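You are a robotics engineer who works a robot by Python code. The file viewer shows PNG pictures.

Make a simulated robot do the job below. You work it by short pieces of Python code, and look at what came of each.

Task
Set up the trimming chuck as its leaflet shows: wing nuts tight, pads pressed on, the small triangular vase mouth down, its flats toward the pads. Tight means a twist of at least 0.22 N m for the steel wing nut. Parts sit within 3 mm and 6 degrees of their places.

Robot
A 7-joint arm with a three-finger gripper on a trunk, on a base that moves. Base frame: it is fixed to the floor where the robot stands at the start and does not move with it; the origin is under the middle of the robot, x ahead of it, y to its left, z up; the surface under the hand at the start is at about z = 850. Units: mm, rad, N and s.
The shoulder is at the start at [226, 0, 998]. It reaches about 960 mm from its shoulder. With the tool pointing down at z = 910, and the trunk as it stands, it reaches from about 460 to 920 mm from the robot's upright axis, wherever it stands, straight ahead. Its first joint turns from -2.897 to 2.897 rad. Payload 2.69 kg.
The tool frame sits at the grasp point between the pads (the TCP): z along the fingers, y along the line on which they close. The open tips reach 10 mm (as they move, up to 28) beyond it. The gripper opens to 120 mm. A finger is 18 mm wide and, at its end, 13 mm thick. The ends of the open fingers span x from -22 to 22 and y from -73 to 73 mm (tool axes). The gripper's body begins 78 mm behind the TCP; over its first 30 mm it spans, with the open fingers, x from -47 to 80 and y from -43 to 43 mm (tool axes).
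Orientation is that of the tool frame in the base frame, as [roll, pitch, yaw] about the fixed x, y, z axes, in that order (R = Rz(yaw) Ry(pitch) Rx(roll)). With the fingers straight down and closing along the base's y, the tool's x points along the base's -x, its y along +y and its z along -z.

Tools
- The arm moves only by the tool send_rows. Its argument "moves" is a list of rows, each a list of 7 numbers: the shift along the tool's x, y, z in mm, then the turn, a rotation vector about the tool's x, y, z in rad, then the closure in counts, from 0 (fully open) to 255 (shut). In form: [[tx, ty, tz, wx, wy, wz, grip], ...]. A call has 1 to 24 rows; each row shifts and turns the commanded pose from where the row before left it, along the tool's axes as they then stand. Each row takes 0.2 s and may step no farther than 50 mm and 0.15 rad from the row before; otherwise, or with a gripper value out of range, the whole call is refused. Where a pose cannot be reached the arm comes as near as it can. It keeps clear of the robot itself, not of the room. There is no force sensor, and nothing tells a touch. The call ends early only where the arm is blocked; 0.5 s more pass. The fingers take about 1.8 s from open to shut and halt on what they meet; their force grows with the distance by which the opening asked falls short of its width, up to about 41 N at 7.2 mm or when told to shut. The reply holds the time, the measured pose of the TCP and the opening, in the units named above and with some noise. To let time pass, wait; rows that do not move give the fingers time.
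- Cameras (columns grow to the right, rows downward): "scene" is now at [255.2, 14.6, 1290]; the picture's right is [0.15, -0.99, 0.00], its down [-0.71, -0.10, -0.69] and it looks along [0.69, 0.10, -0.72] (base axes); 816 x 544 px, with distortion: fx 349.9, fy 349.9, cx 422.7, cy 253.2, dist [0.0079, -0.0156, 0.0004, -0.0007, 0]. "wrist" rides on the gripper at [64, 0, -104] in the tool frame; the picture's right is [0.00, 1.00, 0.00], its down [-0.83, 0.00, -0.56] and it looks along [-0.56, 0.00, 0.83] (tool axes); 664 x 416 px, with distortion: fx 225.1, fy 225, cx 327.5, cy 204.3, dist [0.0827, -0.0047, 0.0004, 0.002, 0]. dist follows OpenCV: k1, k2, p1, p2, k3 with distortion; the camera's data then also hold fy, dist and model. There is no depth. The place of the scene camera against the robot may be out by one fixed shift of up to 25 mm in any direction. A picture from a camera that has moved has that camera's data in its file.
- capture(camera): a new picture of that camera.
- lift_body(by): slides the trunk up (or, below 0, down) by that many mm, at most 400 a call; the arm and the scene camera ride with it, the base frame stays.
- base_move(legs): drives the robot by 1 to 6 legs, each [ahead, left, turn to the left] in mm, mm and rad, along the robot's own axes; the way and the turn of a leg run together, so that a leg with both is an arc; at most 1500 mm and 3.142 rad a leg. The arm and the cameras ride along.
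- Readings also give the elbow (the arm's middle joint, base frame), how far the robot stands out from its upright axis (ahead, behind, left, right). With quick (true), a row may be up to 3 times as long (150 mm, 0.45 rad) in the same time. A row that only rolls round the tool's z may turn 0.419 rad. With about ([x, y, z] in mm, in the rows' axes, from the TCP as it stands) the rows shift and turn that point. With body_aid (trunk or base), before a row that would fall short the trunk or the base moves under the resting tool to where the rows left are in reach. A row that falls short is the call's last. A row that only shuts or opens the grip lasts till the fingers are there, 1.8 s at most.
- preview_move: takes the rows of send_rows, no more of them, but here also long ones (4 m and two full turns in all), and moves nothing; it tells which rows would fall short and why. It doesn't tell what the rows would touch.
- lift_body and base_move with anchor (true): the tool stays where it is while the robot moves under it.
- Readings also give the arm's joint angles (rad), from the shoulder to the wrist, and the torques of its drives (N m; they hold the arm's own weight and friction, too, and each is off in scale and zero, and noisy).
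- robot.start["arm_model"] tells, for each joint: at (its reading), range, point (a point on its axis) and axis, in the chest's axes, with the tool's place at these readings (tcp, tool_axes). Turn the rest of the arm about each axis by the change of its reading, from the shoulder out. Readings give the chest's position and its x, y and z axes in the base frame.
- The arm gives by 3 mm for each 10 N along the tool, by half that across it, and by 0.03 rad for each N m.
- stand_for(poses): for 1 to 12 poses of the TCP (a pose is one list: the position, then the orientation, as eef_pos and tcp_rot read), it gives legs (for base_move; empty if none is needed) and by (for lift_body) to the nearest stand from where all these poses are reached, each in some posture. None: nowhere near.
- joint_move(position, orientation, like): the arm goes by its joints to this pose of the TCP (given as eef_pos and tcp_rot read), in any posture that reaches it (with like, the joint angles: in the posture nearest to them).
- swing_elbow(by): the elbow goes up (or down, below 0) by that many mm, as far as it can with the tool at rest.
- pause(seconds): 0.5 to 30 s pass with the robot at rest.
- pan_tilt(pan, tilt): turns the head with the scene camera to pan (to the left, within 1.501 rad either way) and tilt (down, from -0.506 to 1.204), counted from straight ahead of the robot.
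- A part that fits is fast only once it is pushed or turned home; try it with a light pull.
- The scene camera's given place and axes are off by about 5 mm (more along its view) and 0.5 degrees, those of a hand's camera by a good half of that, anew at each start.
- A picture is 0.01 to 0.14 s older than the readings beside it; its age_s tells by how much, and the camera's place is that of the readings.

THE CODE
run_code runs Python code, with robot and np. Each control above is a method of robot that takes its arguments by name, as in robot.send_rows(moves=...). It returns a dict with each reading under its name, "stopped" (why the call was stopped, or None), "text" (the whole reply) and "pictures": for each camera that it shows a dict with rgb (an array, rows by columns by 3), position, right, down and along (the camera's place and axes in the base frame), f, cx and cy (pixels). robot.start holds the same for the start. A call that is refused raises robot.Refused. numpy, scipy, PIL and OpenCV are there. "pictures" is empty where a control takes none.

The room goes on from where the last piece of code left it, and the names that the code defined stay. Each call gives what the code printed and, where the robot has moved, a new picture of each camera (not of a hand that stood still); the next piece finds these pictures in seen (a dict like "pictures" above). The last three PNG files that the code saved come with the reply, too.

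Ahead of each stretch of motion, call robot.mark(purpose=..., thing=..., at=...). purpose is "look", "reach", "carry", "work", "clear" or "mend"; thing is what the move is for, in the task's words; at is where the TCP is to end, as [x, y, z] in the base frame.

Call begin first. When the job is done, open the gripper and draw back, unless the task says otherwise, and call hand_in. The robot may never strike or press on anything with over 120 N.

Request:
begin()

```text
The code runs in /workdir/runs/start0.
clock: 0.0
eef_pos: [484.2, -115.4, 1073.0]
tcp_rot: [3.14, 0.001, -3.141]
gripper_width: 120.1
joint angles: [-0.757, 1.929, 0.799, 2.098, 0.817, 1.969, 1.496]
joint torques: [-0.07, 15.72, -8.86, -4.38, -0.12, 0.12, 0.07]
elbow: [482.1, 205.0, 1148.3]
trunk travel left (down, up): [-575.0, 38.0]
robot x, y, heading: [0.9, 1.8, 0.002]
stands out: [561.0, 306.0, 306.0, 306.0]
chest position: [127.5, -0.3, 998.1]
chest axes: [[1.0, 0.0, 0.0], [0.0, 1.0, 0.0], [0.0, 0.0, 1.0]]
head pan, tilt: [0.147, 0.805]
at 0 s; pictures: scene, wrist
```

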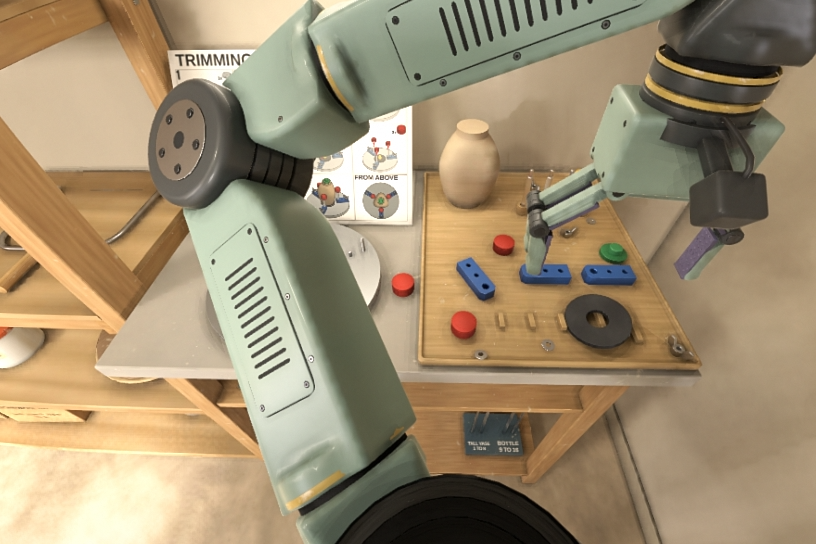

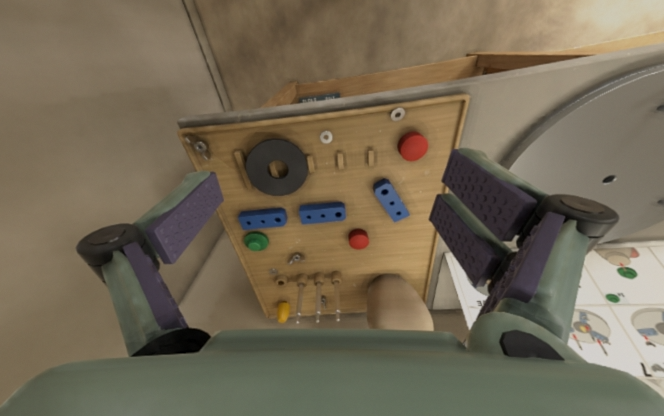

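```python
import numpy as np, cv2, json
from PIL import Image
s=robot.start
print(s.keys())
for k,v in s.items():
    if k not in('pictures',): print(k, v)
for k,p in s['pictures'].items():
    print(k,{a:b for a,b in p.items() if a!='rgb'})
def crop(p,x0,y0,x1,y1,sc,name):
    im=p['rgb'] if isinstance(p,dict) else p
    c=Image.fromarray(np.asarray(im).astype(np.uint8)).crop((x0,y0,x1,y1)).resize((int((x1-x0)*sc),int((y1-y0)*sc)),Image.BICUBIC)
    c.save(name)
crop(s['pictures']['scene'],400,100,720,400,4,'a.png')
crop(s['pictures']['wrist'],160,70,500,340,4,'b.png')
print([m for m in dir(robot) if not m.startswith('_')])
```

```text
dict_keys(['stopped', 'text', 'clock', 'eef_pos', 'tcp_rot', 'gripper_width', 'joint angles', 'joint torques', 'elbow', 'trunk travel left (down, up)', 'robot x, y, heading', 'stands out', 'chest position', 'chest axes', 'head pan, tilt', 'pictures', 'arm_model'])
stopped None
text clock: 0.0
eef_pos: [484.2, -115.4, 1073.0]
tcp_rot: [3.14, 0.001, -3.141]
gripper_width: 120.1
joint angles: [-0.757, 1.929, 0.799, 2.098, 0.817, 1.969, 1.496]
joint torques: [-0.07, 15.72, -8.86, -4.38, -0.12, 0.12, 0.07]
elbow: [482.1, 205.0, 1148.3]
trunk travel left (down, up): [-575.0, 38.0]
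robot x, y, heading: [0.9, 1.8, 0.002]
stands out: [561.0, 306.0, 306.0, 306.0]
chest position: [127.5, -0.3, 998.1]
chest axes: [[1.0, 0.0, 0.0], [0.0, 1.0, 0.0], [0.0, 0.0, 1.0]]
head pan, tilt: [0.147, 0.805]
clock 0.0
eef_pos [484.2, -115.4, 1073.0]
tcp_rot [3.14, 0.001, -3.141]
gripper_width 120.1
joint angles [-0.757, 1.929, 0.799, 2.098, 0.817, 1.969, 1.496]
joint torques [-0.07, 15.72, -8.86, -4.38, -0.12, 0.12, 0.07]
elbow [482.1, 205.0, 1148.3]
trunk travel left (down, up) [-575.0, 38.0]
robot x, y, heading [0.9, 1.8, 0.002]
stands out [561.0, 306.0, 306.0, 306.0]
chest position [127.5, -0.3, 998.1]
chest axes [[1.0, 0.0, 0.0], [0.0, 1.0, 0.0], [0.0, 0.0, 1.0]]
head pan, tilt [0.147, 0.805]
arm_model {'at': [-0.75747, 1.92824, 0.80006, 2.09789, 0.81734, 1.96908, 1.49627], 'range': [[-2.86234, 2.86234], [-1.15192, 2.16421], [-2.56563, 2.56563], [0.03491, 2.56563], [-2.86234, 2.86234], [-2.00713, 2.00713], [-3.00197, 3.00197]], 'point': [[100.0, 0.0, 100.0], [100.0, 0.0, 0.0], [173.5, 69.5, 37.8], [356.2, 207.4, 149.0], [374.5, 109.0, 215.9], [357.5, -116.0, 310.9], [357.6, -116.0, 240.9]], 'axis': [[0.0, 0.0, -1.0], [0.6871, -0.7266, 0.0], [0.6806, 0.6437, 0.3499], [0.6611, -0.3337, -0.672], [-0.0694, -0.919, 0.3881], [0.9972, -0.0752, 0.0002], [0.0001, -0.0003, -1.0]], 'slides': [False, False, False, False, False, False, False], 'tcp': [357.6, -116.1, 75.5], 'tool_axes': [[-1.0, 0.0007, -0.0001], [0.0007, 1.0, -0.0003], [0.0001, -0.0003, -1.0]]}
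scene {'position': array([ 255.2,   14.6, 1290. ]), 'right': array([ 0.1454, -0.9894,  0.    ]), 'down': array([-0.7125, -0.1047, -0.6938]), 'along': array([ 0.6865,  0.1009, -0.7201]), 'f': 349.9, 'cx': 422.7, 'cy': 253.2, 'fy': 349.9, 'dist': array([ 0.0079, -0.0156,  0.0004, -0.0007,  0.    ]), 'model': 'radial', 'age_s': 0.017}
wrist {'position': array([ 419.7, -114.8, 1176.2]), 'right': array([-4.1e-03,  1.0e+00,  4.0e-04]), 'down': array([0.8314, 0.0032, 0.5555]), 'along': array([ 0.5555,  0.0026, -0.8315]), 'f': 225.1, 'cx': 327.5, 'cy': 204.3, 'fy': 225.0, 'dist': array([ 0.0827, -0.0047,  0.0004,  0.002 ,  0.    ]), 'model': 'radial', 'age_s': 0.04}
['Refused', 'start']
at 0 s; pictures: a.png, b.png
```

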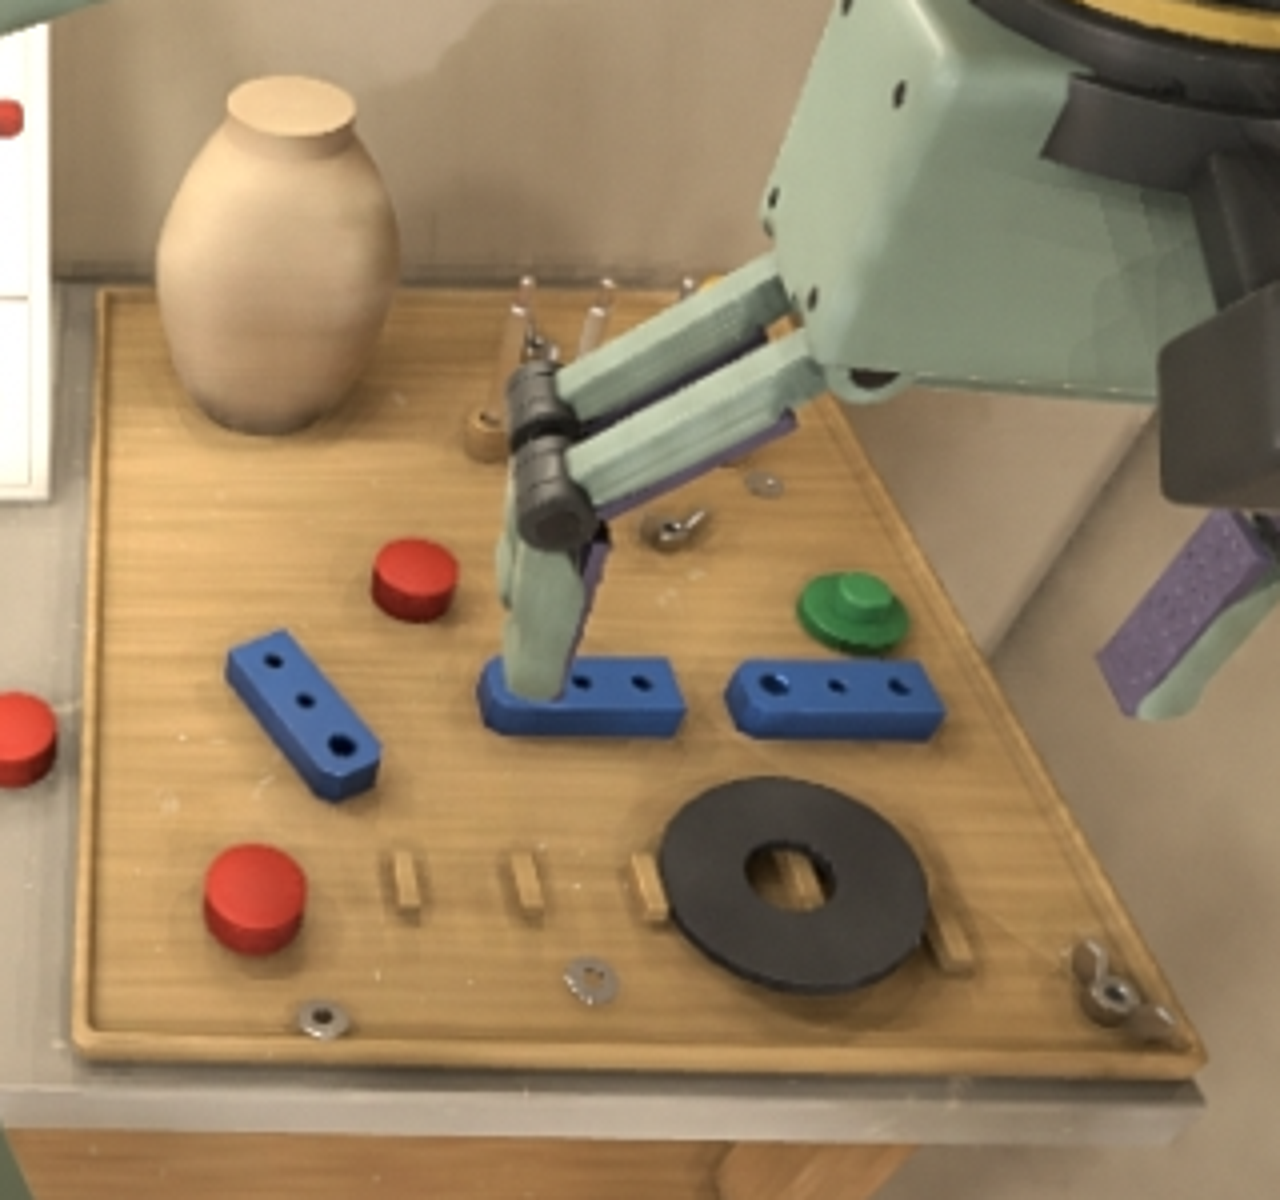

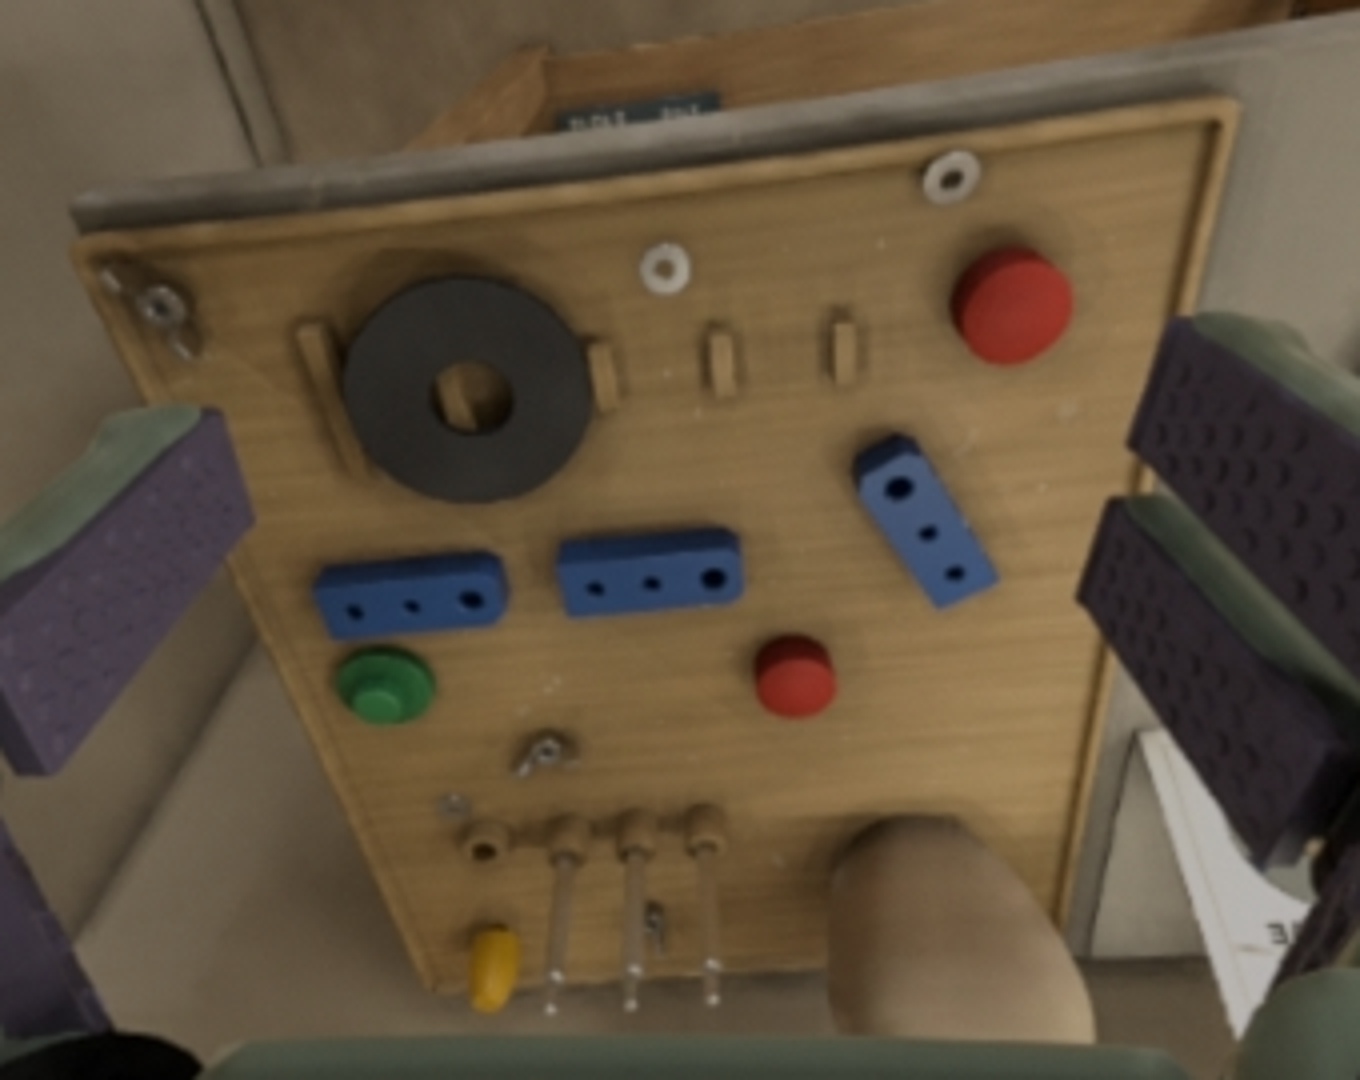

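```python
from scipy.spatial.transform import Rotation as Rot
from scipy.optimize import least_squares
def K(p): return np.array([[p['f'],0,p['cx']],[0,p.get('fy',p['f']),p['cy']],[0,0,1.]])
def Rc(p):
    R=np.stack([p['right'],p['down'],p['along']],1).astype(float)
    u,_,vt=np.linalg.svd(R); return u@vt
def ray(p,uv):
    uv=np.asarray(uv,float).reshape(-1,1,2)
    n=cv2.undistortPointsIter(uv,K(p),np.asarray(p['dist'],float),None,None,(cv2.TERM_CRITERIA_COUNT|cv2.TERM_CRITERIA_EPS,100,1e-9)).reshape(-1,2)
    d=np.c_[n,np.ones(len(n))]@Rc(p).T
    return d/np.linalg.norm(d,axis=1,keepdims=True)
def onz(p,uv,z):
    d=ray(p,uv); o=np.asarray(p['position'],float)
    r=o+d*((z-o[2])/d[:,2])[:,None]
    return r[0] if np.ndim(uv)==1 else r
def proj(p,X):
    X=np.asarray(X,float); one=X.ndim==1
    c=(X.reshape(-1,3)-p['position'])@Rc(p)
    uv,_=cv2.projectPoints(c.reshape(-1,1,3),np.zeros(3),np.zeros(3),K(p),np.asarray(p['dist'],float))
    uv=uv.reshape(-1,2)
    return uv[0] if one else uv
def tri(obs):
    A=np.zeros((3,3));b=np.zeros(3)
    for p,uv in obs:
        d=ray(p,uv)[0];M=np.eye(3)-np.outer(d,d);A+=M;b+=M@p['position']
    X=np.linalg.solve(A,b)
    return X,[np.round(proj(p,X)-np.array(uv),1) for p,uv in obs]
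np.set_printoptions(precision=3,suppress=True,linewidth=150)
S0=s['pictures']['scene'];W0=s['pictures']['wrist']
def sc(x,y): return (400+x/4-0.375,100+y/4-0.375)
def wc(x,y): return (160+x/4-0.375,70+y/4-0.375)
for n,a,b in [('washer1',(322,1018),(951,177)),('washer2',(591,980),(665,268)),('ring',(790,876),(472,398)),('hole',(342,745),(899,487)),('hole2',(773,683),(471,599)),('nut',(1117,993),(158,303)),('tray corner',(80,1050),(1232,103)),('tray corner2',(1200,1060),(78,240)),('green',(866,590),(375,703))]:
    print(n,tri([(S0,sc(*a)),(W0,wc(*b))]))
for uv in [(97,367),(700,378),(412,224),(380,270),(350,255),(403,280),(468,205),(425,172)]:
    print(uv,onz(S0,uv,850))
AM=s['arm_model']
def fk(q,chest=np.array([127.5,-0.3,998.1]),Rch=np.eye(3)):
    R=np.eye(3);t=np.zeros(3);pts=[];axs=[]
    for i in range(7):
        a=np.array(AM['axis'][i]);a/=np.linalg.norm(a);p=np.array(AM['point'][i])
        pts.append(R@p+t);axs.append(R@a)
        Ri=Rot.from_rotvec(a*(q[i]-AM['at'][i])).as_matrix()
        t=R@(p-Ri@p)+t;R=R@Ri
    tcp=R@np.array(AM['tcp'])+t
    Rt=R@np.array(AM['tool_axes']).T
    return Rch@tcp+chest,Rch@Rt,np.array(pts)@Rch.T+chest,np.array(axs)@Rch.T
print(fk(s['joint angles']))
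print(fk(np.zeros(7)))
```

```text
washer1 (array([485.099, -26.771, 871.877]), [array([-0.2, -0.3]), array([-0.2, -0.3])])
washer2 (array([ 515.256, -116.63 ,  865.73 ]), [array([-0. , -0.1]), array([-0., -0.])])
ring (array([ 559.11 , -185.774,  877.04 ]), [array([0.2, 0.2]), array([0.2, 0.2])])
hole (array([590.839, -29.338, 883.342]), [array([-0.2, -0.5]), array([-0.2, -0.5])])
hole2 (array([ 652.14 , -197.66 ,  875.033]), [array([0.2, 0.3]), array([0.2, 0.2])])
nut (array([ 524.736, -280.793,  881.795]), [array([1.4, 0.4]), array([1.3, 0.4])])
tray corner (array([465.196,  50.424, 870.49 ]), [array([-0.8, -1.7]), array([-1. , -1.7])])
tray corner2 (array([ 505.998, -300.533,  878.795]), [array([1.1, 0.2]), array([1.1, 0.2])])
green (array([ 719.952, -251.216,  866.765]), [array([0.3, 0.5]), array([0.3, 0.4])])
(97, 367) [402.83  475.711 850.   ]
(700, 378) [ 503.896 -314.474  850.   ]
(412, 224) [747.858 107.536 850.   ]
(380, 270) [625.77  141.064 850.   ]
(350, 255) [651.999 200.504 850.   ]
(403, 280) [610.113  99.132 850.   ]
(468, 205) [821.25    5.578 850.   ]
(425, 172) [926.268 107.966 850.   ]
(array([ 484.813, -116.609, 1073.917]), array([[-1.   ,  0.001,  0.001],
       [ 0.001,  1.   , -0.   ],
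       [-0.001, -0.   , -1.   ]]), array([[ 227.5  ,   -0.3  , 1098.1  ],
       [ 227.5  ,   -0.3  ,  998.1  ],
       [ 301.012,   69.146, 1035.977],
       [ 483.69 ,  206.914, 1147.375],
       [ 501.815,  108.506, 1214.311],
       [ 484.489, -116.466, 1309.317],
       [ 484.655, -116.479, 1239.317]]), array([[ 0.   ,  0.   , -1.   ],
       [ 0.687, -0.727,  0.   ],
       [ 0.681,  0.643,  0.351],
       [ 0.662, -0.334, -0.671],
       [-0.071, -0.919,  0.388],
       [ 0.997, -0.076,  0.001],
       [ 0.001, -0.   , -1.   ]]))
(array([227.644,  -0.364,  42.744]), array([[-1., -0., -0.],
       [-0.,  1.,  0.],
       [ 0.,  0., -1.]]), array([[ 227.5  ,   -0.3  , 1098.1  ],
       [ 227.5  ,   -0.3  ,  998.1  ],
       [ 227.518,   -0.303,  890.112],
       [ 262.829,   -0.321,  638.092],
       [ 227.619,   -0.29 ,  522.969],
       [ 227.636,   -0.258,  278.144],
       [ 227.663,   -0.339,  208.144]]), array([[ 0.,  0., -1.],
       [-0., -1.,  0.],
       [ 0.,  0., -1.],
       [ 0., -1., -0.],
       [-0.,  0., -1.],
       [ 0., -1., -0.],
       [-0.,  0., -1.]]))
at 0 s; pictures: none, as the robot has not moved
```

```python
RNG=np.array(AM['range'])
def Rdown(yaw,tilt=0.0):
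    # tool x points along heading yaw+pi ; fingers down
    return Rot.from_euler('xyz',[np.pi,0,yaw+np.pi]).as_matrix()
def ik(p,R,q0,chest=np.array([127.5,-0.3,998.1]),Rch=np.eye(3),elb=None,we=0.01):
    def f(q):
        t,Rt,pts,_=fk(q,chest,Rch)
        r=[t-p,300*Rot.from_matrix(Rt@R.T).as_rotvec(),0.05*(q-q0)]
        if elb is not None: r.append(we*(pts[3]-elb))
        return np.concatenate(r)
    o=least_squares(f,np.clip(q0,RNG[:,0]+1e-3,RNG[:,1]-1e-3),bounds=(RNG[:,0],RNG[:,1]))
    t,Rt,pts,_=fk(o.x,chest,Rch)
    return o.x,np.linalg.norm(t-p),np.linalg.norm(Rot.from_matrix(Rt@R.T).as_rotvec()),pts[3]
q=np.array(s['joint angles']);t,Rt,pts,_=fk(q)
sh=pts[1];w=pts[5];ax=(w-sh)/np.linalg.norm(w-sh)
for sgn in (1,-1):
    qq=q.copy()
    for a in np.arange(0,3.2,0.2):
        e=sh+Rot.from_rotvec(ax*a*sgn).apply(pts[3]-sh)
        qq,e1,e2,el=ik(t,Rt,qq,elb=e,we=0.03)
        print(round(a*sgn,1),qq,round(e1,1),el.round(),proj(S0,el).round())
```

```text
0.0 [-0.757  1.929  0.799  2.098  0.817  1.969  1.496] 0.0 [ 484.  207. 1147.] [225. 148.]
0.2 [-0.886  2.056  0.846  2.098  0.76   1.846  1.625] 0.0 [ 442.  221. 1187.] [146. 123.]
0.4 [-0.995  2.164  0.872  2.098  0.702  1.751  1.734] 0.0 [ 406.  225. 1218.] [59. 98.]
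0.6 [-0.995  2.164  0.872  2.098  0.702  1.751  1.734] 0.0 [ 406.  225. 1218.] [59. 98.]
0.8 [-0.995  2.164  0.872  2.098  0.702  1.75   1.734] 0.1 [ 406.  225. 1218.] [59. 98.]
1.0 [-0.995  2.164  0.872  2.098  0.702  1.75   1.735] 0.1 [ 406.  225. 1218.] [59. 98.]
1.2 [-0.995  2.164  0.872  2.098  0.702  1.75   1.735] 0.1 [ 406.  225. 1218.] [59. 98.]
1.4 [-0.995  2.164  0.872  2.098  0.702  1.75   1.735] 0.1 [ 406.  225. 1218.] [59. 98.]
1.6 [-0.995  2.164  0.872  2.098  0.702  1.75   1.734] 0.1 [ 406.  225. 1218.] [59. 98.]
1.8 [-0.995  2.164  0.872  2.098  0.702  1.75   1.734] 0.1 [ 406.  225. 1218.] [59. 98.]
2.0 [-0.995  2.164  0.872  2.098  0.702  1.751  1.734] 0.1 [ 406.  225. 1218.] [59. 98.]
2.2 [-0.995  2.164  0.872  2.098  0.702  1.751  1.734] 0.0 [ 406.  225. 1218.] [59. 98.]
2.4 [-0.994  2.164  0.872  2.098  0.702  1.751  1.734] 0.0 [ 406.  225. 1218.] [59. 98.]
2.6 [-0.994  2.164  0.872  2.098  0.703  1.751  1.734] 0.1 [ 406.  224. 1218.] [60. 98.]
2.8 [-0.993  2.164  0.872  2.098  0.703  1.751  1.734] 0.1 [ 406.  224. 1218.] [60. 98.]
3.0 [-0.993  2.164  0.873  2.097  0.703  1.751  1.733] 0.2 [ 406.  224. 1218.] [60. 98.]
-0.0 [-0.757  1.929  0.799  2.098  0.817  1.969  1.496] 0.0 [ 484.  207. 1147.] [225. 148.]
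-0.2 [-0.718  1.892  0.782  2.098  0.831  2.007  1.457] 0.0 [ 495.  201. 1135.] [245. 154.]
-0.4 [-0.718  1.892  0.782  2.098  0.831  2.007  1.457] 0.1 [ 495.  200. 1135.] [246. 154.]
-0.6 [-0.718  1.891  0.782  2.098  0.832  2.007  1.457] 0.2 [ 495.  200. 1135.] [246. 154.]
-0.8 [-0.717  1.891  0.782  2.098  0.832  2.007  1.457] 0.2 [ 495.  200. 1135.] [246. 154.]
-1.0 [-0.717  1.891  0.782  2.098  0.832  2.007  1.456] 0.3 [ 495.  200. 1135.] [246. 154.]
-1.2 [-0.717  1.891  0.782  2.098  0.832  2.007  1.456] 0.3 [ 495.  200. 1135.] [246. 154.]
-1.4 [-0.717  1.891  0.782  2.098  0.832  2.007  1.456] 0.4 [ 496.  200. 1135.] [246. 154.]
-1.6 [-0.717  1.891  0.782  2.098  0.832  2.007  1.456] 0.4 [ 496.  200. 1135.] [246. 154.]
-1.8 [-0.717  1.891  0.782  2.098  0.832  2.007  1.456] 0.4 [ 496.  200. 1135.] [246. 154.]
-2.0 [-0.717  1.892  0.782  2.098  0.832  2.007  1.456] 0.4 [ 496.  200. 1135.] [246. 154.]
-2.2 [-0.717  1.892  0.782  2.098  0.832  2.007  1.456] 0.4 [ 495.  200. 1135.] [246. 154.]
-2.4 [-0.717  1.892  0.782  2.098  0.832  2.007  1.456] 0.4 [ 495.  200. 1136.] [246. 154.]
-2.6 [-0.717  1.892  0.783  2.098  0.831  2.007  1.456] 0.4 [ 495.  200. 1136.] [246. 154.]
-2.8 [-0.717  1.893  0.783  2.097  0.831  2.007  1.457] 0.4 [ 495.  200. 1136.] [246. 154.]
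-3.0 [-0.717  1.893  0.783  2.097  0.831  2.007  1.457] 0.3 [ 495.  200. 1136.] [246. 154.]
at 0 s; pictures: none, as the robot has not moved
```

```python
crop(S0,150,35,430,335,4,'a.png')
crop(W0,430,50,664,416,3,'b.png')
print(tri([(S0,(412,224)),(W0,(446,253))]))
r=robot.capture(camera='scene'); print(r.keys(), r['text'])
```

```text
(array([727.649, 103.734, 871.097]), [array([-0. , -1.3]), array([-0.4, -1.3])])
dict_keys(['stopped', 'text', 'taken', 'pictures']) taken
at 0 s; pictures: a.png, b.png
```

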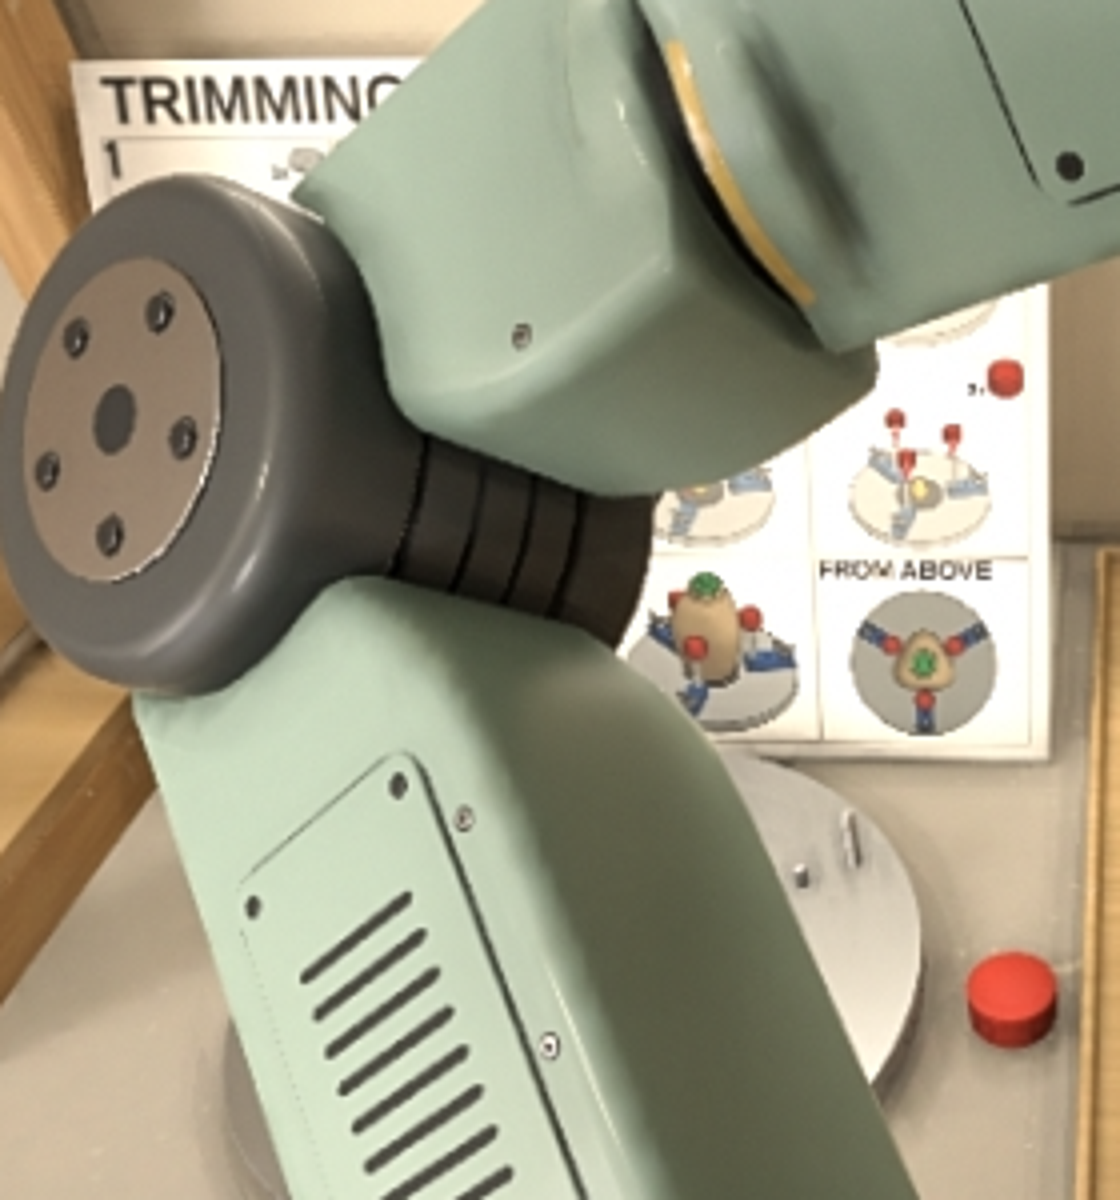

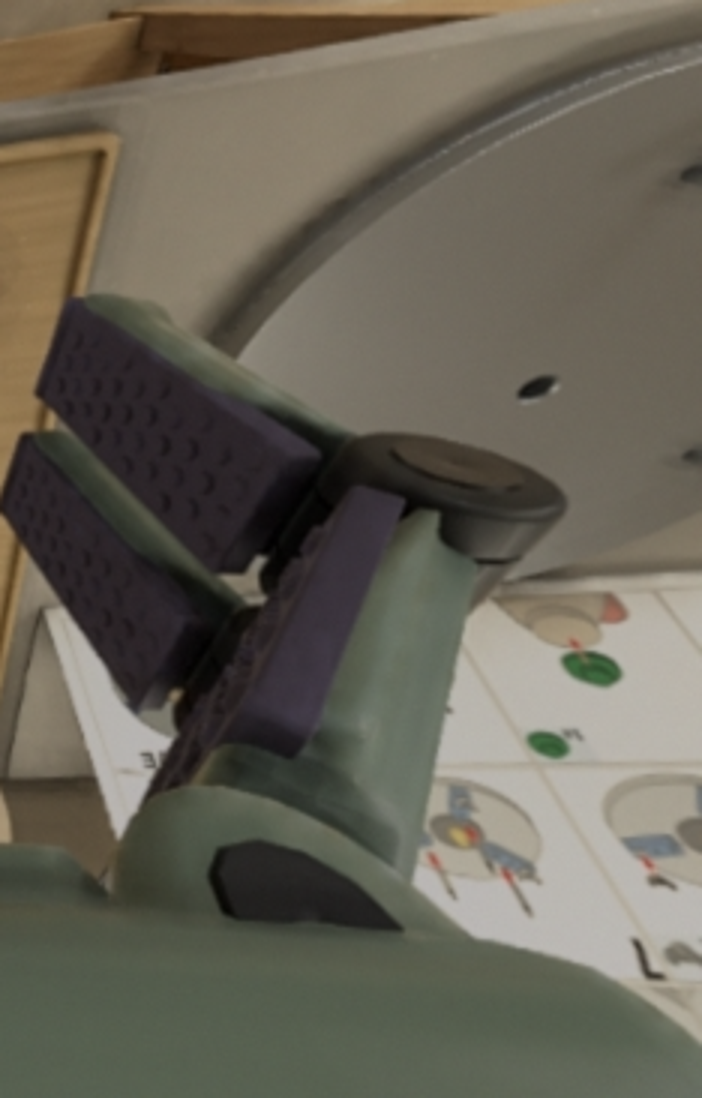

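```python
from scipy.spatial.transform import Slerp
import pickle,time
def RT(yaw=0.,tilt=0.,roll=0.):
    # yaw: heading the camera looks toward; tilt: fingers lean toward that heading
    return (Rot.from_euler('z',yaw)*Rot.from_euler('y',-tilt)*Rot.from_euler('x',roll)).as_matrix()@np.diag([-1.,1,-1])
class St: pass
st=St(); st.p=np.array(s['eef_pos'],float); st.R=Rot.from_euler('xyz',s['tcp_rot']).as_matrix(); st.g=0; st.last=s; st.log=[]
# the wrist camera's nominal mount
Rt0=Rot.from_euler('xyz',s['tcp_rot']).as_matrix()
print((W0['position']-st.p)@Rt0, Rt0.T@Rc(W0))
CAMP=np.array([64.,0,-104]); a_=np.arctan2(0.5555,0.8315)
CAMR=np.array([[0,1,0],[-np.cos(a_),0,-np.sin(a_)],[-np.sin(a_),0,np.cos(a_)]]).T
def wcam(p,R):
    d=dict(W0); C=R@CAMR; d.update(position=p+R@CAMP,right=C[:,0],down=C[:,1],along=C[:,2]); return d
ps=[robot.capture(camera='wrist')['pictures']['wrist'] for i in range(12)]
P=np.array([p['position'] for p in ps]);print(P.mean(0),P.std(0)); A=np.array([p['along'] for p in ps]);print(A.mean(0),A.std(0))
print([np.abs(ps[i]['rgb'].astype(float)-ps[0]['rgb']).mean() for i in range(1,4)])
def simview(p,R):
    c=wcam(np.array(p,float),R); im=W0['rgb'].copy()
    u=np.array([-0.13,0.99,0]);v=np.array([0.495,0.065,0.866]);o=np.array([735,104,860.])
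    for i in np.linspace(0,400,5):
        cv2.polylines(im,[proj(c,[o+u*i+v*j for j in np.linspace(0,290,20)]).astype(np.int32)],False,(255,0,0))
    for j in [0,85,170,255,290]:
        cv2.polylines(im,[proj(c,[o+u*i+v*j for i in np.linspace(0,400,20)]).astype(np.int32)],False,(255,0,0))
    X=np.array([[590+135*np.cos(a),265+135*np.sin(a),880] for a in np.linspace(0,6.3,50)])
    cv2.polylines(im,[proj(c,X).astype(np.int32)],False,(0,255,255))
    return im
cands=[([560,250,1010],RT(0.13,0.15)),([590,280,1030],RT(0.13,0.45)),([640,290,1060],RT(0.13,0.7)),([650,290,1060],RT(0.13,0.9))]
ims=[simview(*c) for c in cands]
Image.fromarray(np.vstack([np.hstack(ims[:2]),np.hstack(ims[2:])])).save('a.png')
qq=np.array(s['joint angles'])
for c in cands:
    qq,e1,e2,el=ik(np.array(c[0]),c[1],qq);print(qq,e1,el)
```

```text
[  64.396    0.803 -103.263] [[ 0.004 -0.832 -0.555]
 [ 1.     0.004  0.001]
 [ 0.001 -0.555  0.832]]
[ 419.7 -114.8 1176.2] [0. 0. 0.]
[ 0.556  0.003 -0.832] [0. 0. 0.]
[np.float64(2.3857786916898363), np.float64(7.348870240577695), np.float64(0.9711502259036144)]
code5:27: RuntimeWarning: invalid value encountered in cast
  cv2.polylines(im,[proj(c,X).astype(np.int32)],False,(0,255,255))
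[-1.596  1.632  0.923  1.97   1.318  2.007  2.562] 1.3342496934247038e-05 [ 246.765  358.327 1041.337]
[-1.653  1.549  0.847  2.008  1.49   1.836  2.665] 1.711808519395058e-06 [ 224.369  361.09  1013.634]
[-1.619  1.506  0.817  2.002  1.642  1.66   2.695] 1.3312710743537618e-06 [235.777 361.342 999.074]
[-1.656  1.389  0.81   2.117  1.776  1.519  2.695] 1.9792674147310322e-06 [222.364 359.045 956.879]
at 0 s; pictures: a.png
```

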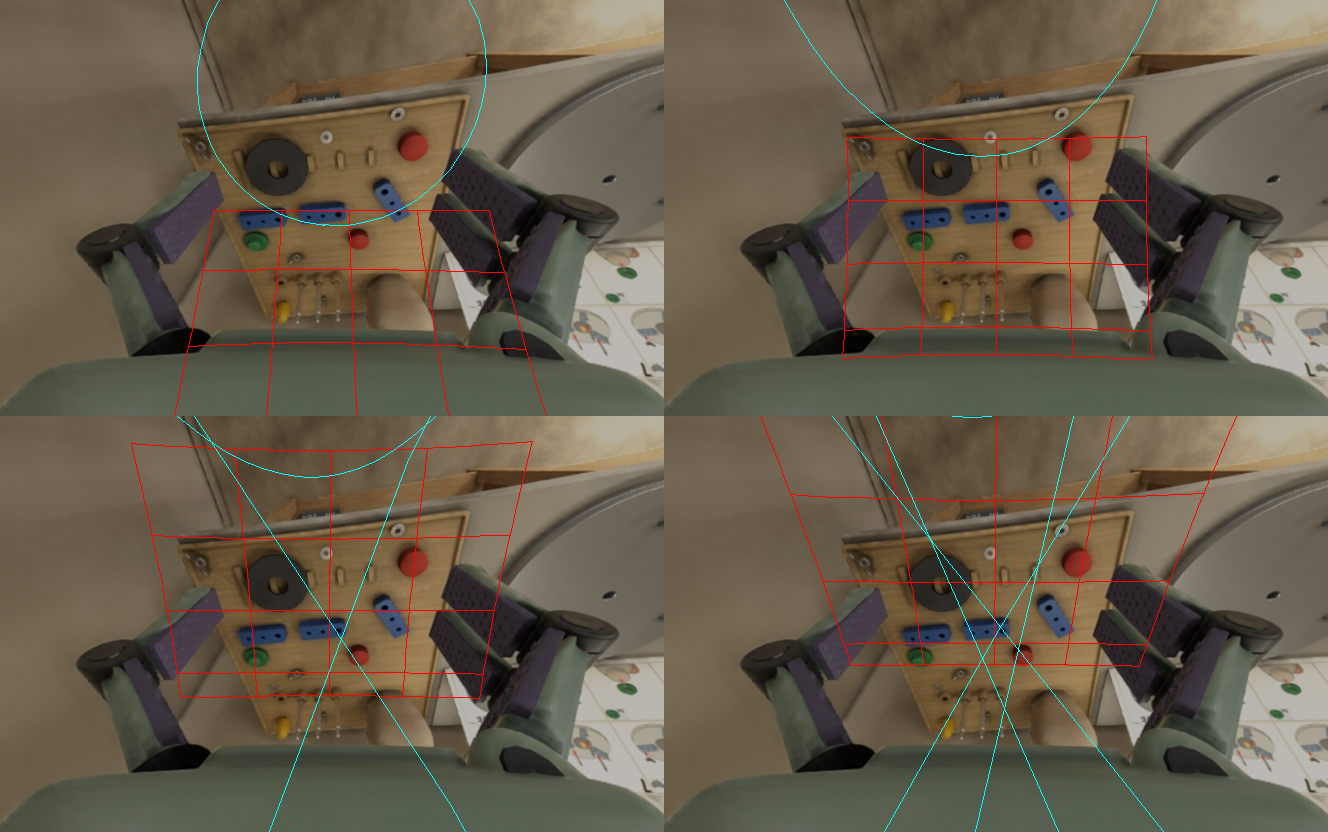

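```python
def rpy(R): return Rot.from_matrix(R).as_euler('xyz')
def meas(r=None):
    r=r or st.last
    return np.array(r['eef_pos'],float),Rot.from_euler('xyz',r['tcp_rot']).as_matrix()
def path(wps,v=42.,w=0.13,acc=14.,blend=25.,p0=None,R0=None,g0=None,vend=None):
    """wps: (p,R,g[,vmax]); returns poses per row on a rounded path with eased speed"""
    p0=st.p if p0 is None else p0;R0=st.R if R0 is None else R0;g0=st.g if g0 is None else g0
    Ps=[np.array(p0,float)];Rs=[R0];Gs=[g0];Vs=[]
    for wp in wps:
        Ps.append(np.array(wp[0],float) if wp[0] is not None else Ps[-1]);Rs.append(wp[1] if wp[1] is not None else Rs[-1])
        Gs.append(wp[2] if len(wp)>2 and wp[2] is not None else Gs[-1]);Vs.append(wp[3] if len(wp)>3 else v)
    k=v/w
    L=[max(np.linalg.norm(Ps[i+1]-Ps[i]),k*Rot.from_matrix(Rs[i].T@Rs[i+1]).magnitude(),1e-3) for i in range(len(Ps)-1)]
    S=np.r_[0,np.cumsum(L)];sl=Slerp(S,Rot.from_matrix(np.array(Rs)));Ps=np.array(Ps)
    def pos(x):
        lin=lambda t:np.array([np.interp(t,S,Ps[:,j]) for j in range(3)])
        for i in range(1,len(S)-1):
            b=min(blend,L[i-1]*0.45,L[i]*0.45)
            if b>0 and abs(x-S[i])<b:
                t=(x-S[i]+b)/(2*b);return (1-t)**2*lin(S[i]-b)+2*t*(1-t)*Ps[i]+t*t*lin(S[i]+b)
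        return lin(x)
    xs=np.linspace(0,S[-1],600);ds=xs[1]
    vm=np.array([Vs[min(np.searchsorted(S,x,side='right')-1,len(Vs)-1)] for x in xs],float)
    vm[0]=min(vm[0],acc*0.3);vm[-1]=min(vm[-1],acc*0.2)
    for i in range(1,len(xs)): vm[i]=min(vm[i],np.sqrt(vm[i-1]**2+2*acc*ds))
    for i in range(len(xs)-2,-1,-1): vm[i]=min(vm[i],np.sqrt(vm[i+1]**2+2*acc*ds))
    T=np.r_[0,np.cumsum(ds/(0.5*(vm[1:]+vm[:-1])))];n=max(1,int(np.ceil(T[-1])))
    out=[]
    for t in np.linspace(0,T[-1],n+1)[1:]:
        x=min(np.interp(t,T,xs),S[-1]);out.append((pos(x),sl(x).as_matrix(),np.interp(x,S,Gs)))
    return out
def torows(poses,p=None,R=None):
    p=st.p if p is None else p;R=st.R if R is None else R;rows=[]
    for (pp,RR,g) in poses:
        rows.append([float(x) for x in np.r_[R.T@(pp-p),Rot.from_matrix(R.T@RR).as_rotvec()]]+[int(round(g))]);p,R=pp,RR
    return rows
def status(r=None):
    r=r or st.last;p,R=meas(r)
    print('t',r['clock'],'pos',p,'err',p-st.p,'roterr',Rot.from_matrix(R@st.R.T).as_rotvec(),'w',r['gripper_width'],'stop',r['stopped'])
    print('  q',r['joint angles'],'tau',r['joint torques'],'chest z',r['chest position'][2])
def run(poses,quiet=False):
    for i in range(0,len(poses),24):
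        ch=poses[i:i+24];r=robot.send_rows(moves=torows(ch));st.last=r
        st.p,st.R,st.g=ch[-1][0].copy(),ch[-1][1].copy(),int(round(ch[-1][2]))
        st.log.append((st.p.copy(),st.R.copy(),st.g,{k:v for k,v in r.items() if k!='pictures'}))
        if r['stopped']:
            print('STOPPED',r['text']);status();return r
    if not quiet: status()
    return r
def go(*wps,quiet=False,**kw): return run(path(wps,**kw),quiet)
def prev(*wps,**kw):
    ps=path(wps,**kw);print(len(ps),'rows',robot.preview_move(moves=torows(ps)[:24])['text'])
SH={}
def shot(name,cam='wrist',n=6):
    ps=[robot.capture(camera=cam)['pictures'][cam] for i in range(n)]
    d=dict(ps[-1]);d['rgb']=np.mean([p['rgb'].astype(np.float32) for p in ps],0).round().astype(np.uint8)
    d['tcp'],d['R']=meas();d['cp'],d['cR']=st.p.copy(),st.R.copy();d['read']={k:v for k,v in st.last.items() if k!='pictures'}
    SH[name]=d;return d
S0=shot('S0','scene');W0=shot('W0')
st.R=RT(0.0)
A_=([545,200,1035],RT(0.13,0.05),0)
prev(A_)
robot.mark(purpose='look',thing='leaflet and trimming chuck',at=[545,200,1035])
r=go(A_);print(r['text'],r['pictures'].keys())
W1=shot('W1');S1=shot('S1','scene')
```

```text
11 rows every row is in reach
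t 2.7 pos [ 544.7  200.1 1034.6] err [-0.3  0.1 -0.4] roterr [-0.002  0.003 -0.005] w 120.1 stop None
  q [-1.649, 1.901, 1.014, 1.97, 1.047, 1.874, 2.51] tau [0.29, 19.19, -11.11, -3.48, 0.14, -0.01, 0.06] chest z 998.4
clock: 2.7
eef_pos: [544.7, 200.1, 1034.6]
tcp_rot: [-3.14, 0.047, -3.017]
gripper_width: 120.1
joint angles: [-1.649, 1.901, 1.014, 1.97, 1.047, 1.874, 2.51]
joint torques: [0.29, 19.19, -11.11, -3.48, 0.14, -0.01, 0.06]
elbow: [231.3, 336.8, 1134.6]
joints allow a turn about the tool's z of: [0.524, -0.175]
trunk travel left (down, up): [-575.0, 38.0]
robot x, y, heading: [0.9, 1.8, 0.002]
stands out: [590.0, 306.0, 411.0, 306.0]
chest position: [127.5, -0.3, 998.4]
chest axes: [[1.0, 0.0, -0.0001], [0.0, 1.0, 0.0], [0.0001, 0.0, 1.0]]
head pan, tilt: [0.147, 0.805] dict_keys([])
at 3 s; pictures: scene, wrist
```

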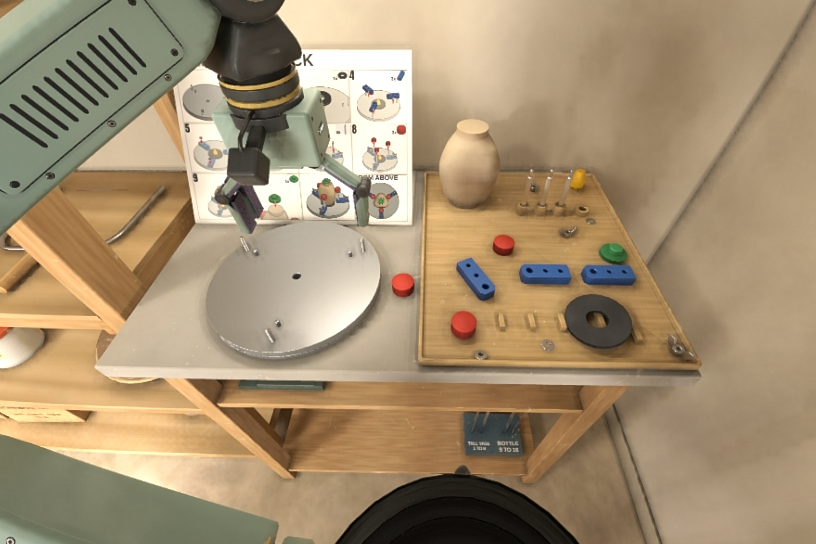

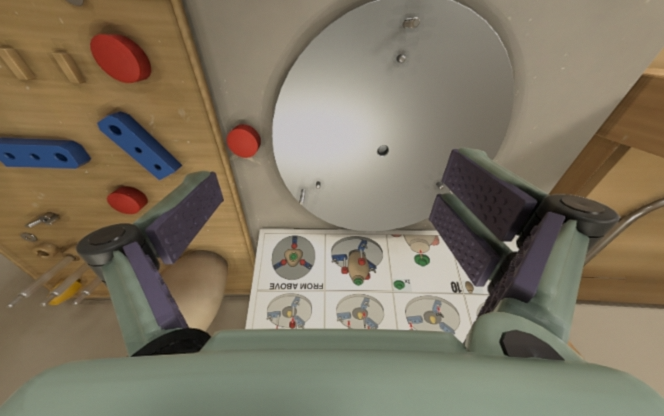

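```python
print(tri([(S1,(412,224)),(W1,(260,229)),(W0,(446,253))]))
print(tri([(S1,(296.5,276)),(W1,(383,150)),(W0,(609.5,179.5))]))
B_=([625,345,1075],RT(0.13,0.8),0)
prev(B_)
robot.mark(purpose='look',thing='leaflet',at=[625,345,1075])
r=go(B_)
W2=shot('W2',n=12);S2=shot('S2','scene',n=12)
crop(S2,160,40,420,235,5,'a.png')
Image.fromarray(W2['rgb'][::-1,::-1]).crop((90,90,574,416)).resize((484*3,326*3),Image.BICUBIC).save('b.png')
```

```text
(array([743.403, 111.151, 858.084]), [array([-2.4, -1.7]), array([-1.2, -1.5]), array([-1.8, -0.3])])
(array([578.317, 267.715, 873.735]), [array([-4.1, -2.1]), array([-3.3, -1.4]), array([-3.5, -0.5])])
9 rows every row is in reach
t 5.0 pos [ 625.3  342.5 1076.1] err [ 0.3 -2.5  1.1] roterr [ 0.004 -0.002  0.003] w 120.1 stop None
  q [-1.805, 1.583, 0.899, 1.943, 1.539, 1.424, 2.841] tau [-0.36, 22.04, -12.77, -1.43, 0.6, -1.39, 0.08] chest z 997.9
at 5 s; pictures: scene, wrist, a.png, b.png
```

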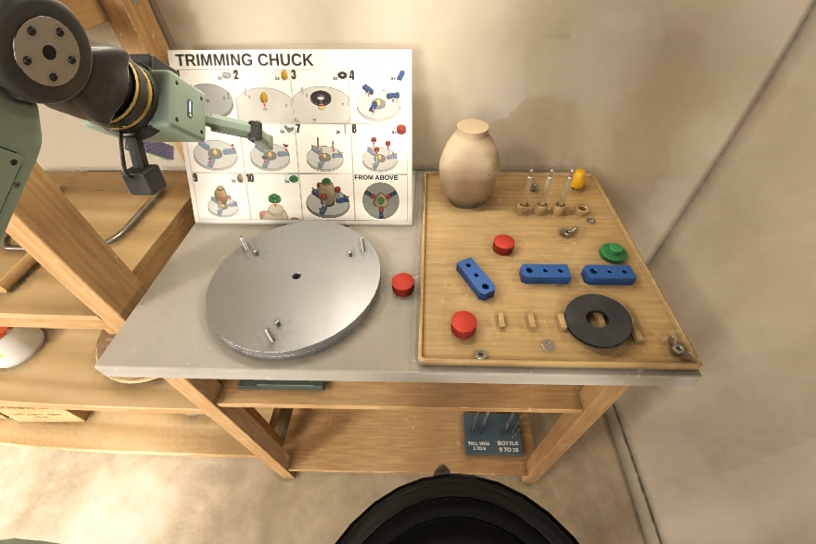

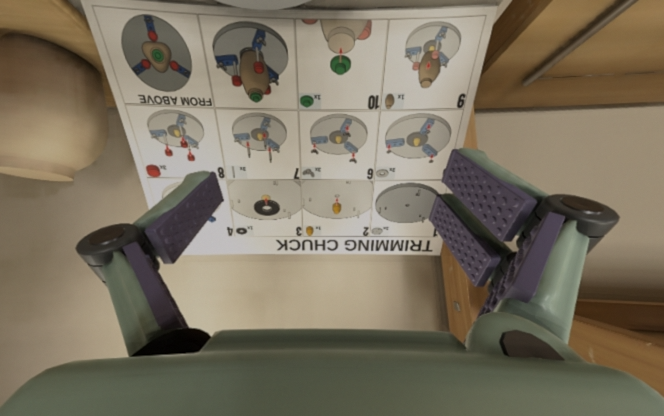

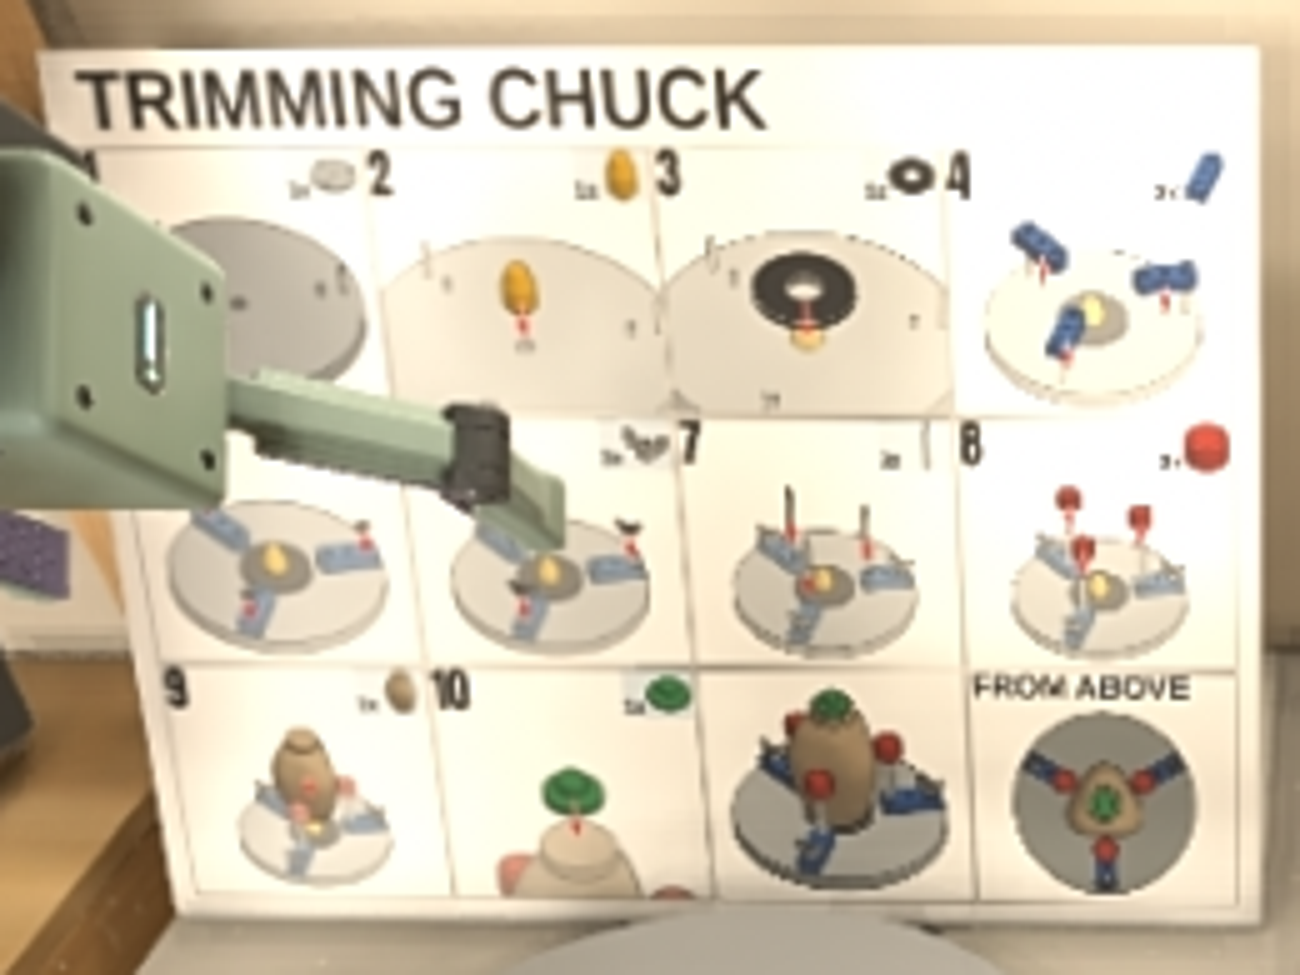

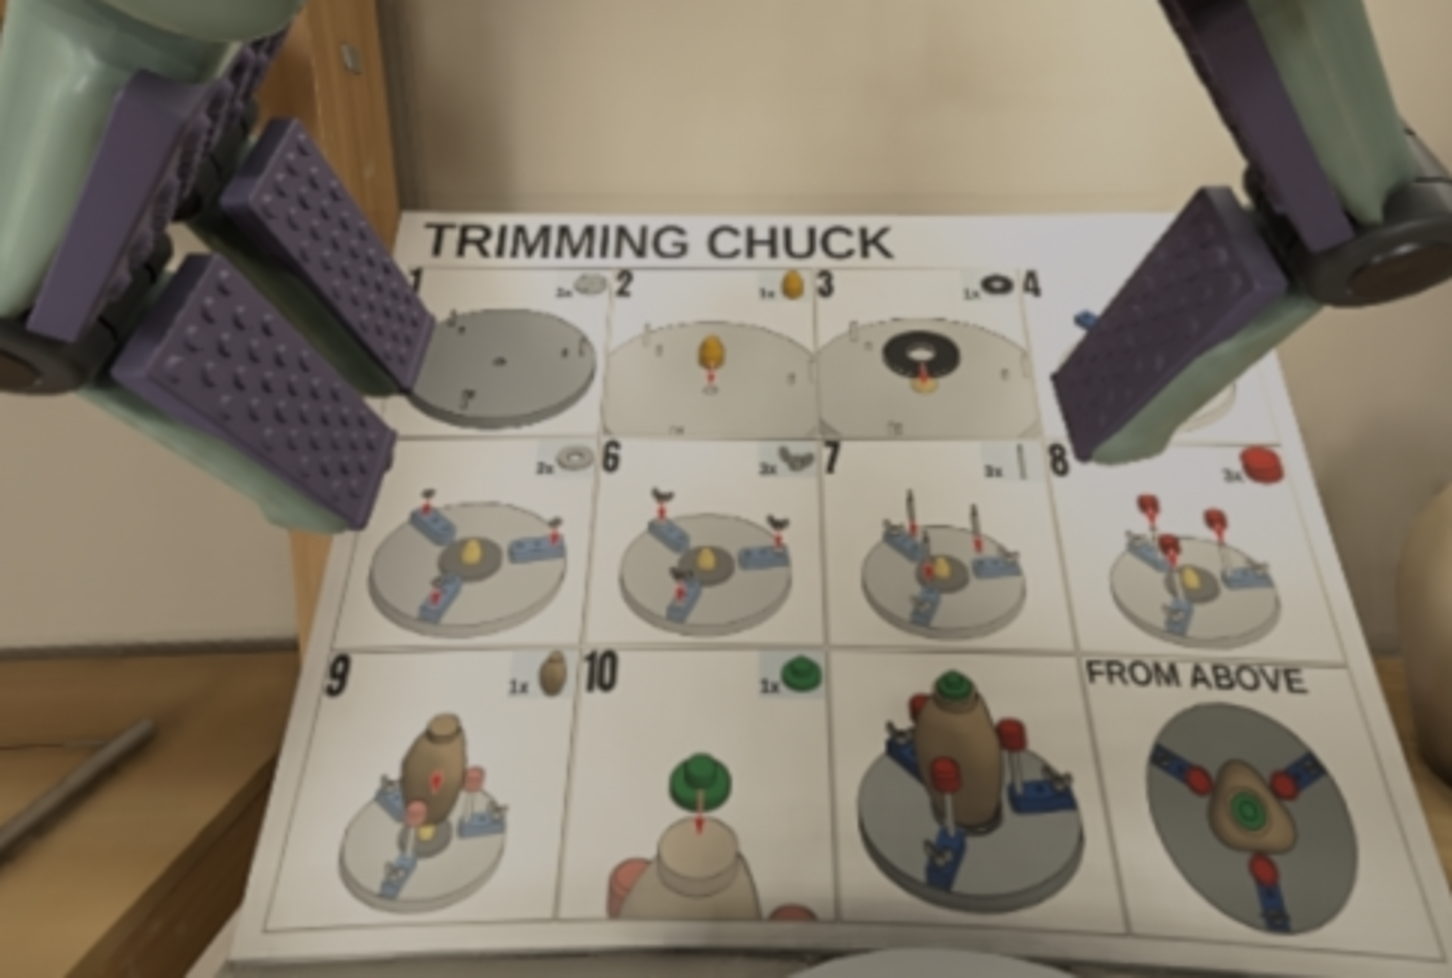

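```python
def sharp(im,a=1.2,sg=1.2):
    f=im.astype(np.float32);return np.clip(f+a*(f-cv2.GaussianBlur(f,(0,0),sg)),0,255).astype(np.uint8)
W2=shot('W2',n=30);S2=shot('S2','scene',n=30)
im=sharp(W2['rgb'][::-1,::-1].copy())
Image.fromarray(im).crop((170,230,574,410)).resize((404*4,180*4),Image.LANCZOS).save('a.png')
crop(S2,430,110,710,375,5,'b.png')
crop(S2,195,210,425,370,6,'c.png')
```

```text
at 5 s; pictures: a.png, b.png, c.png
```

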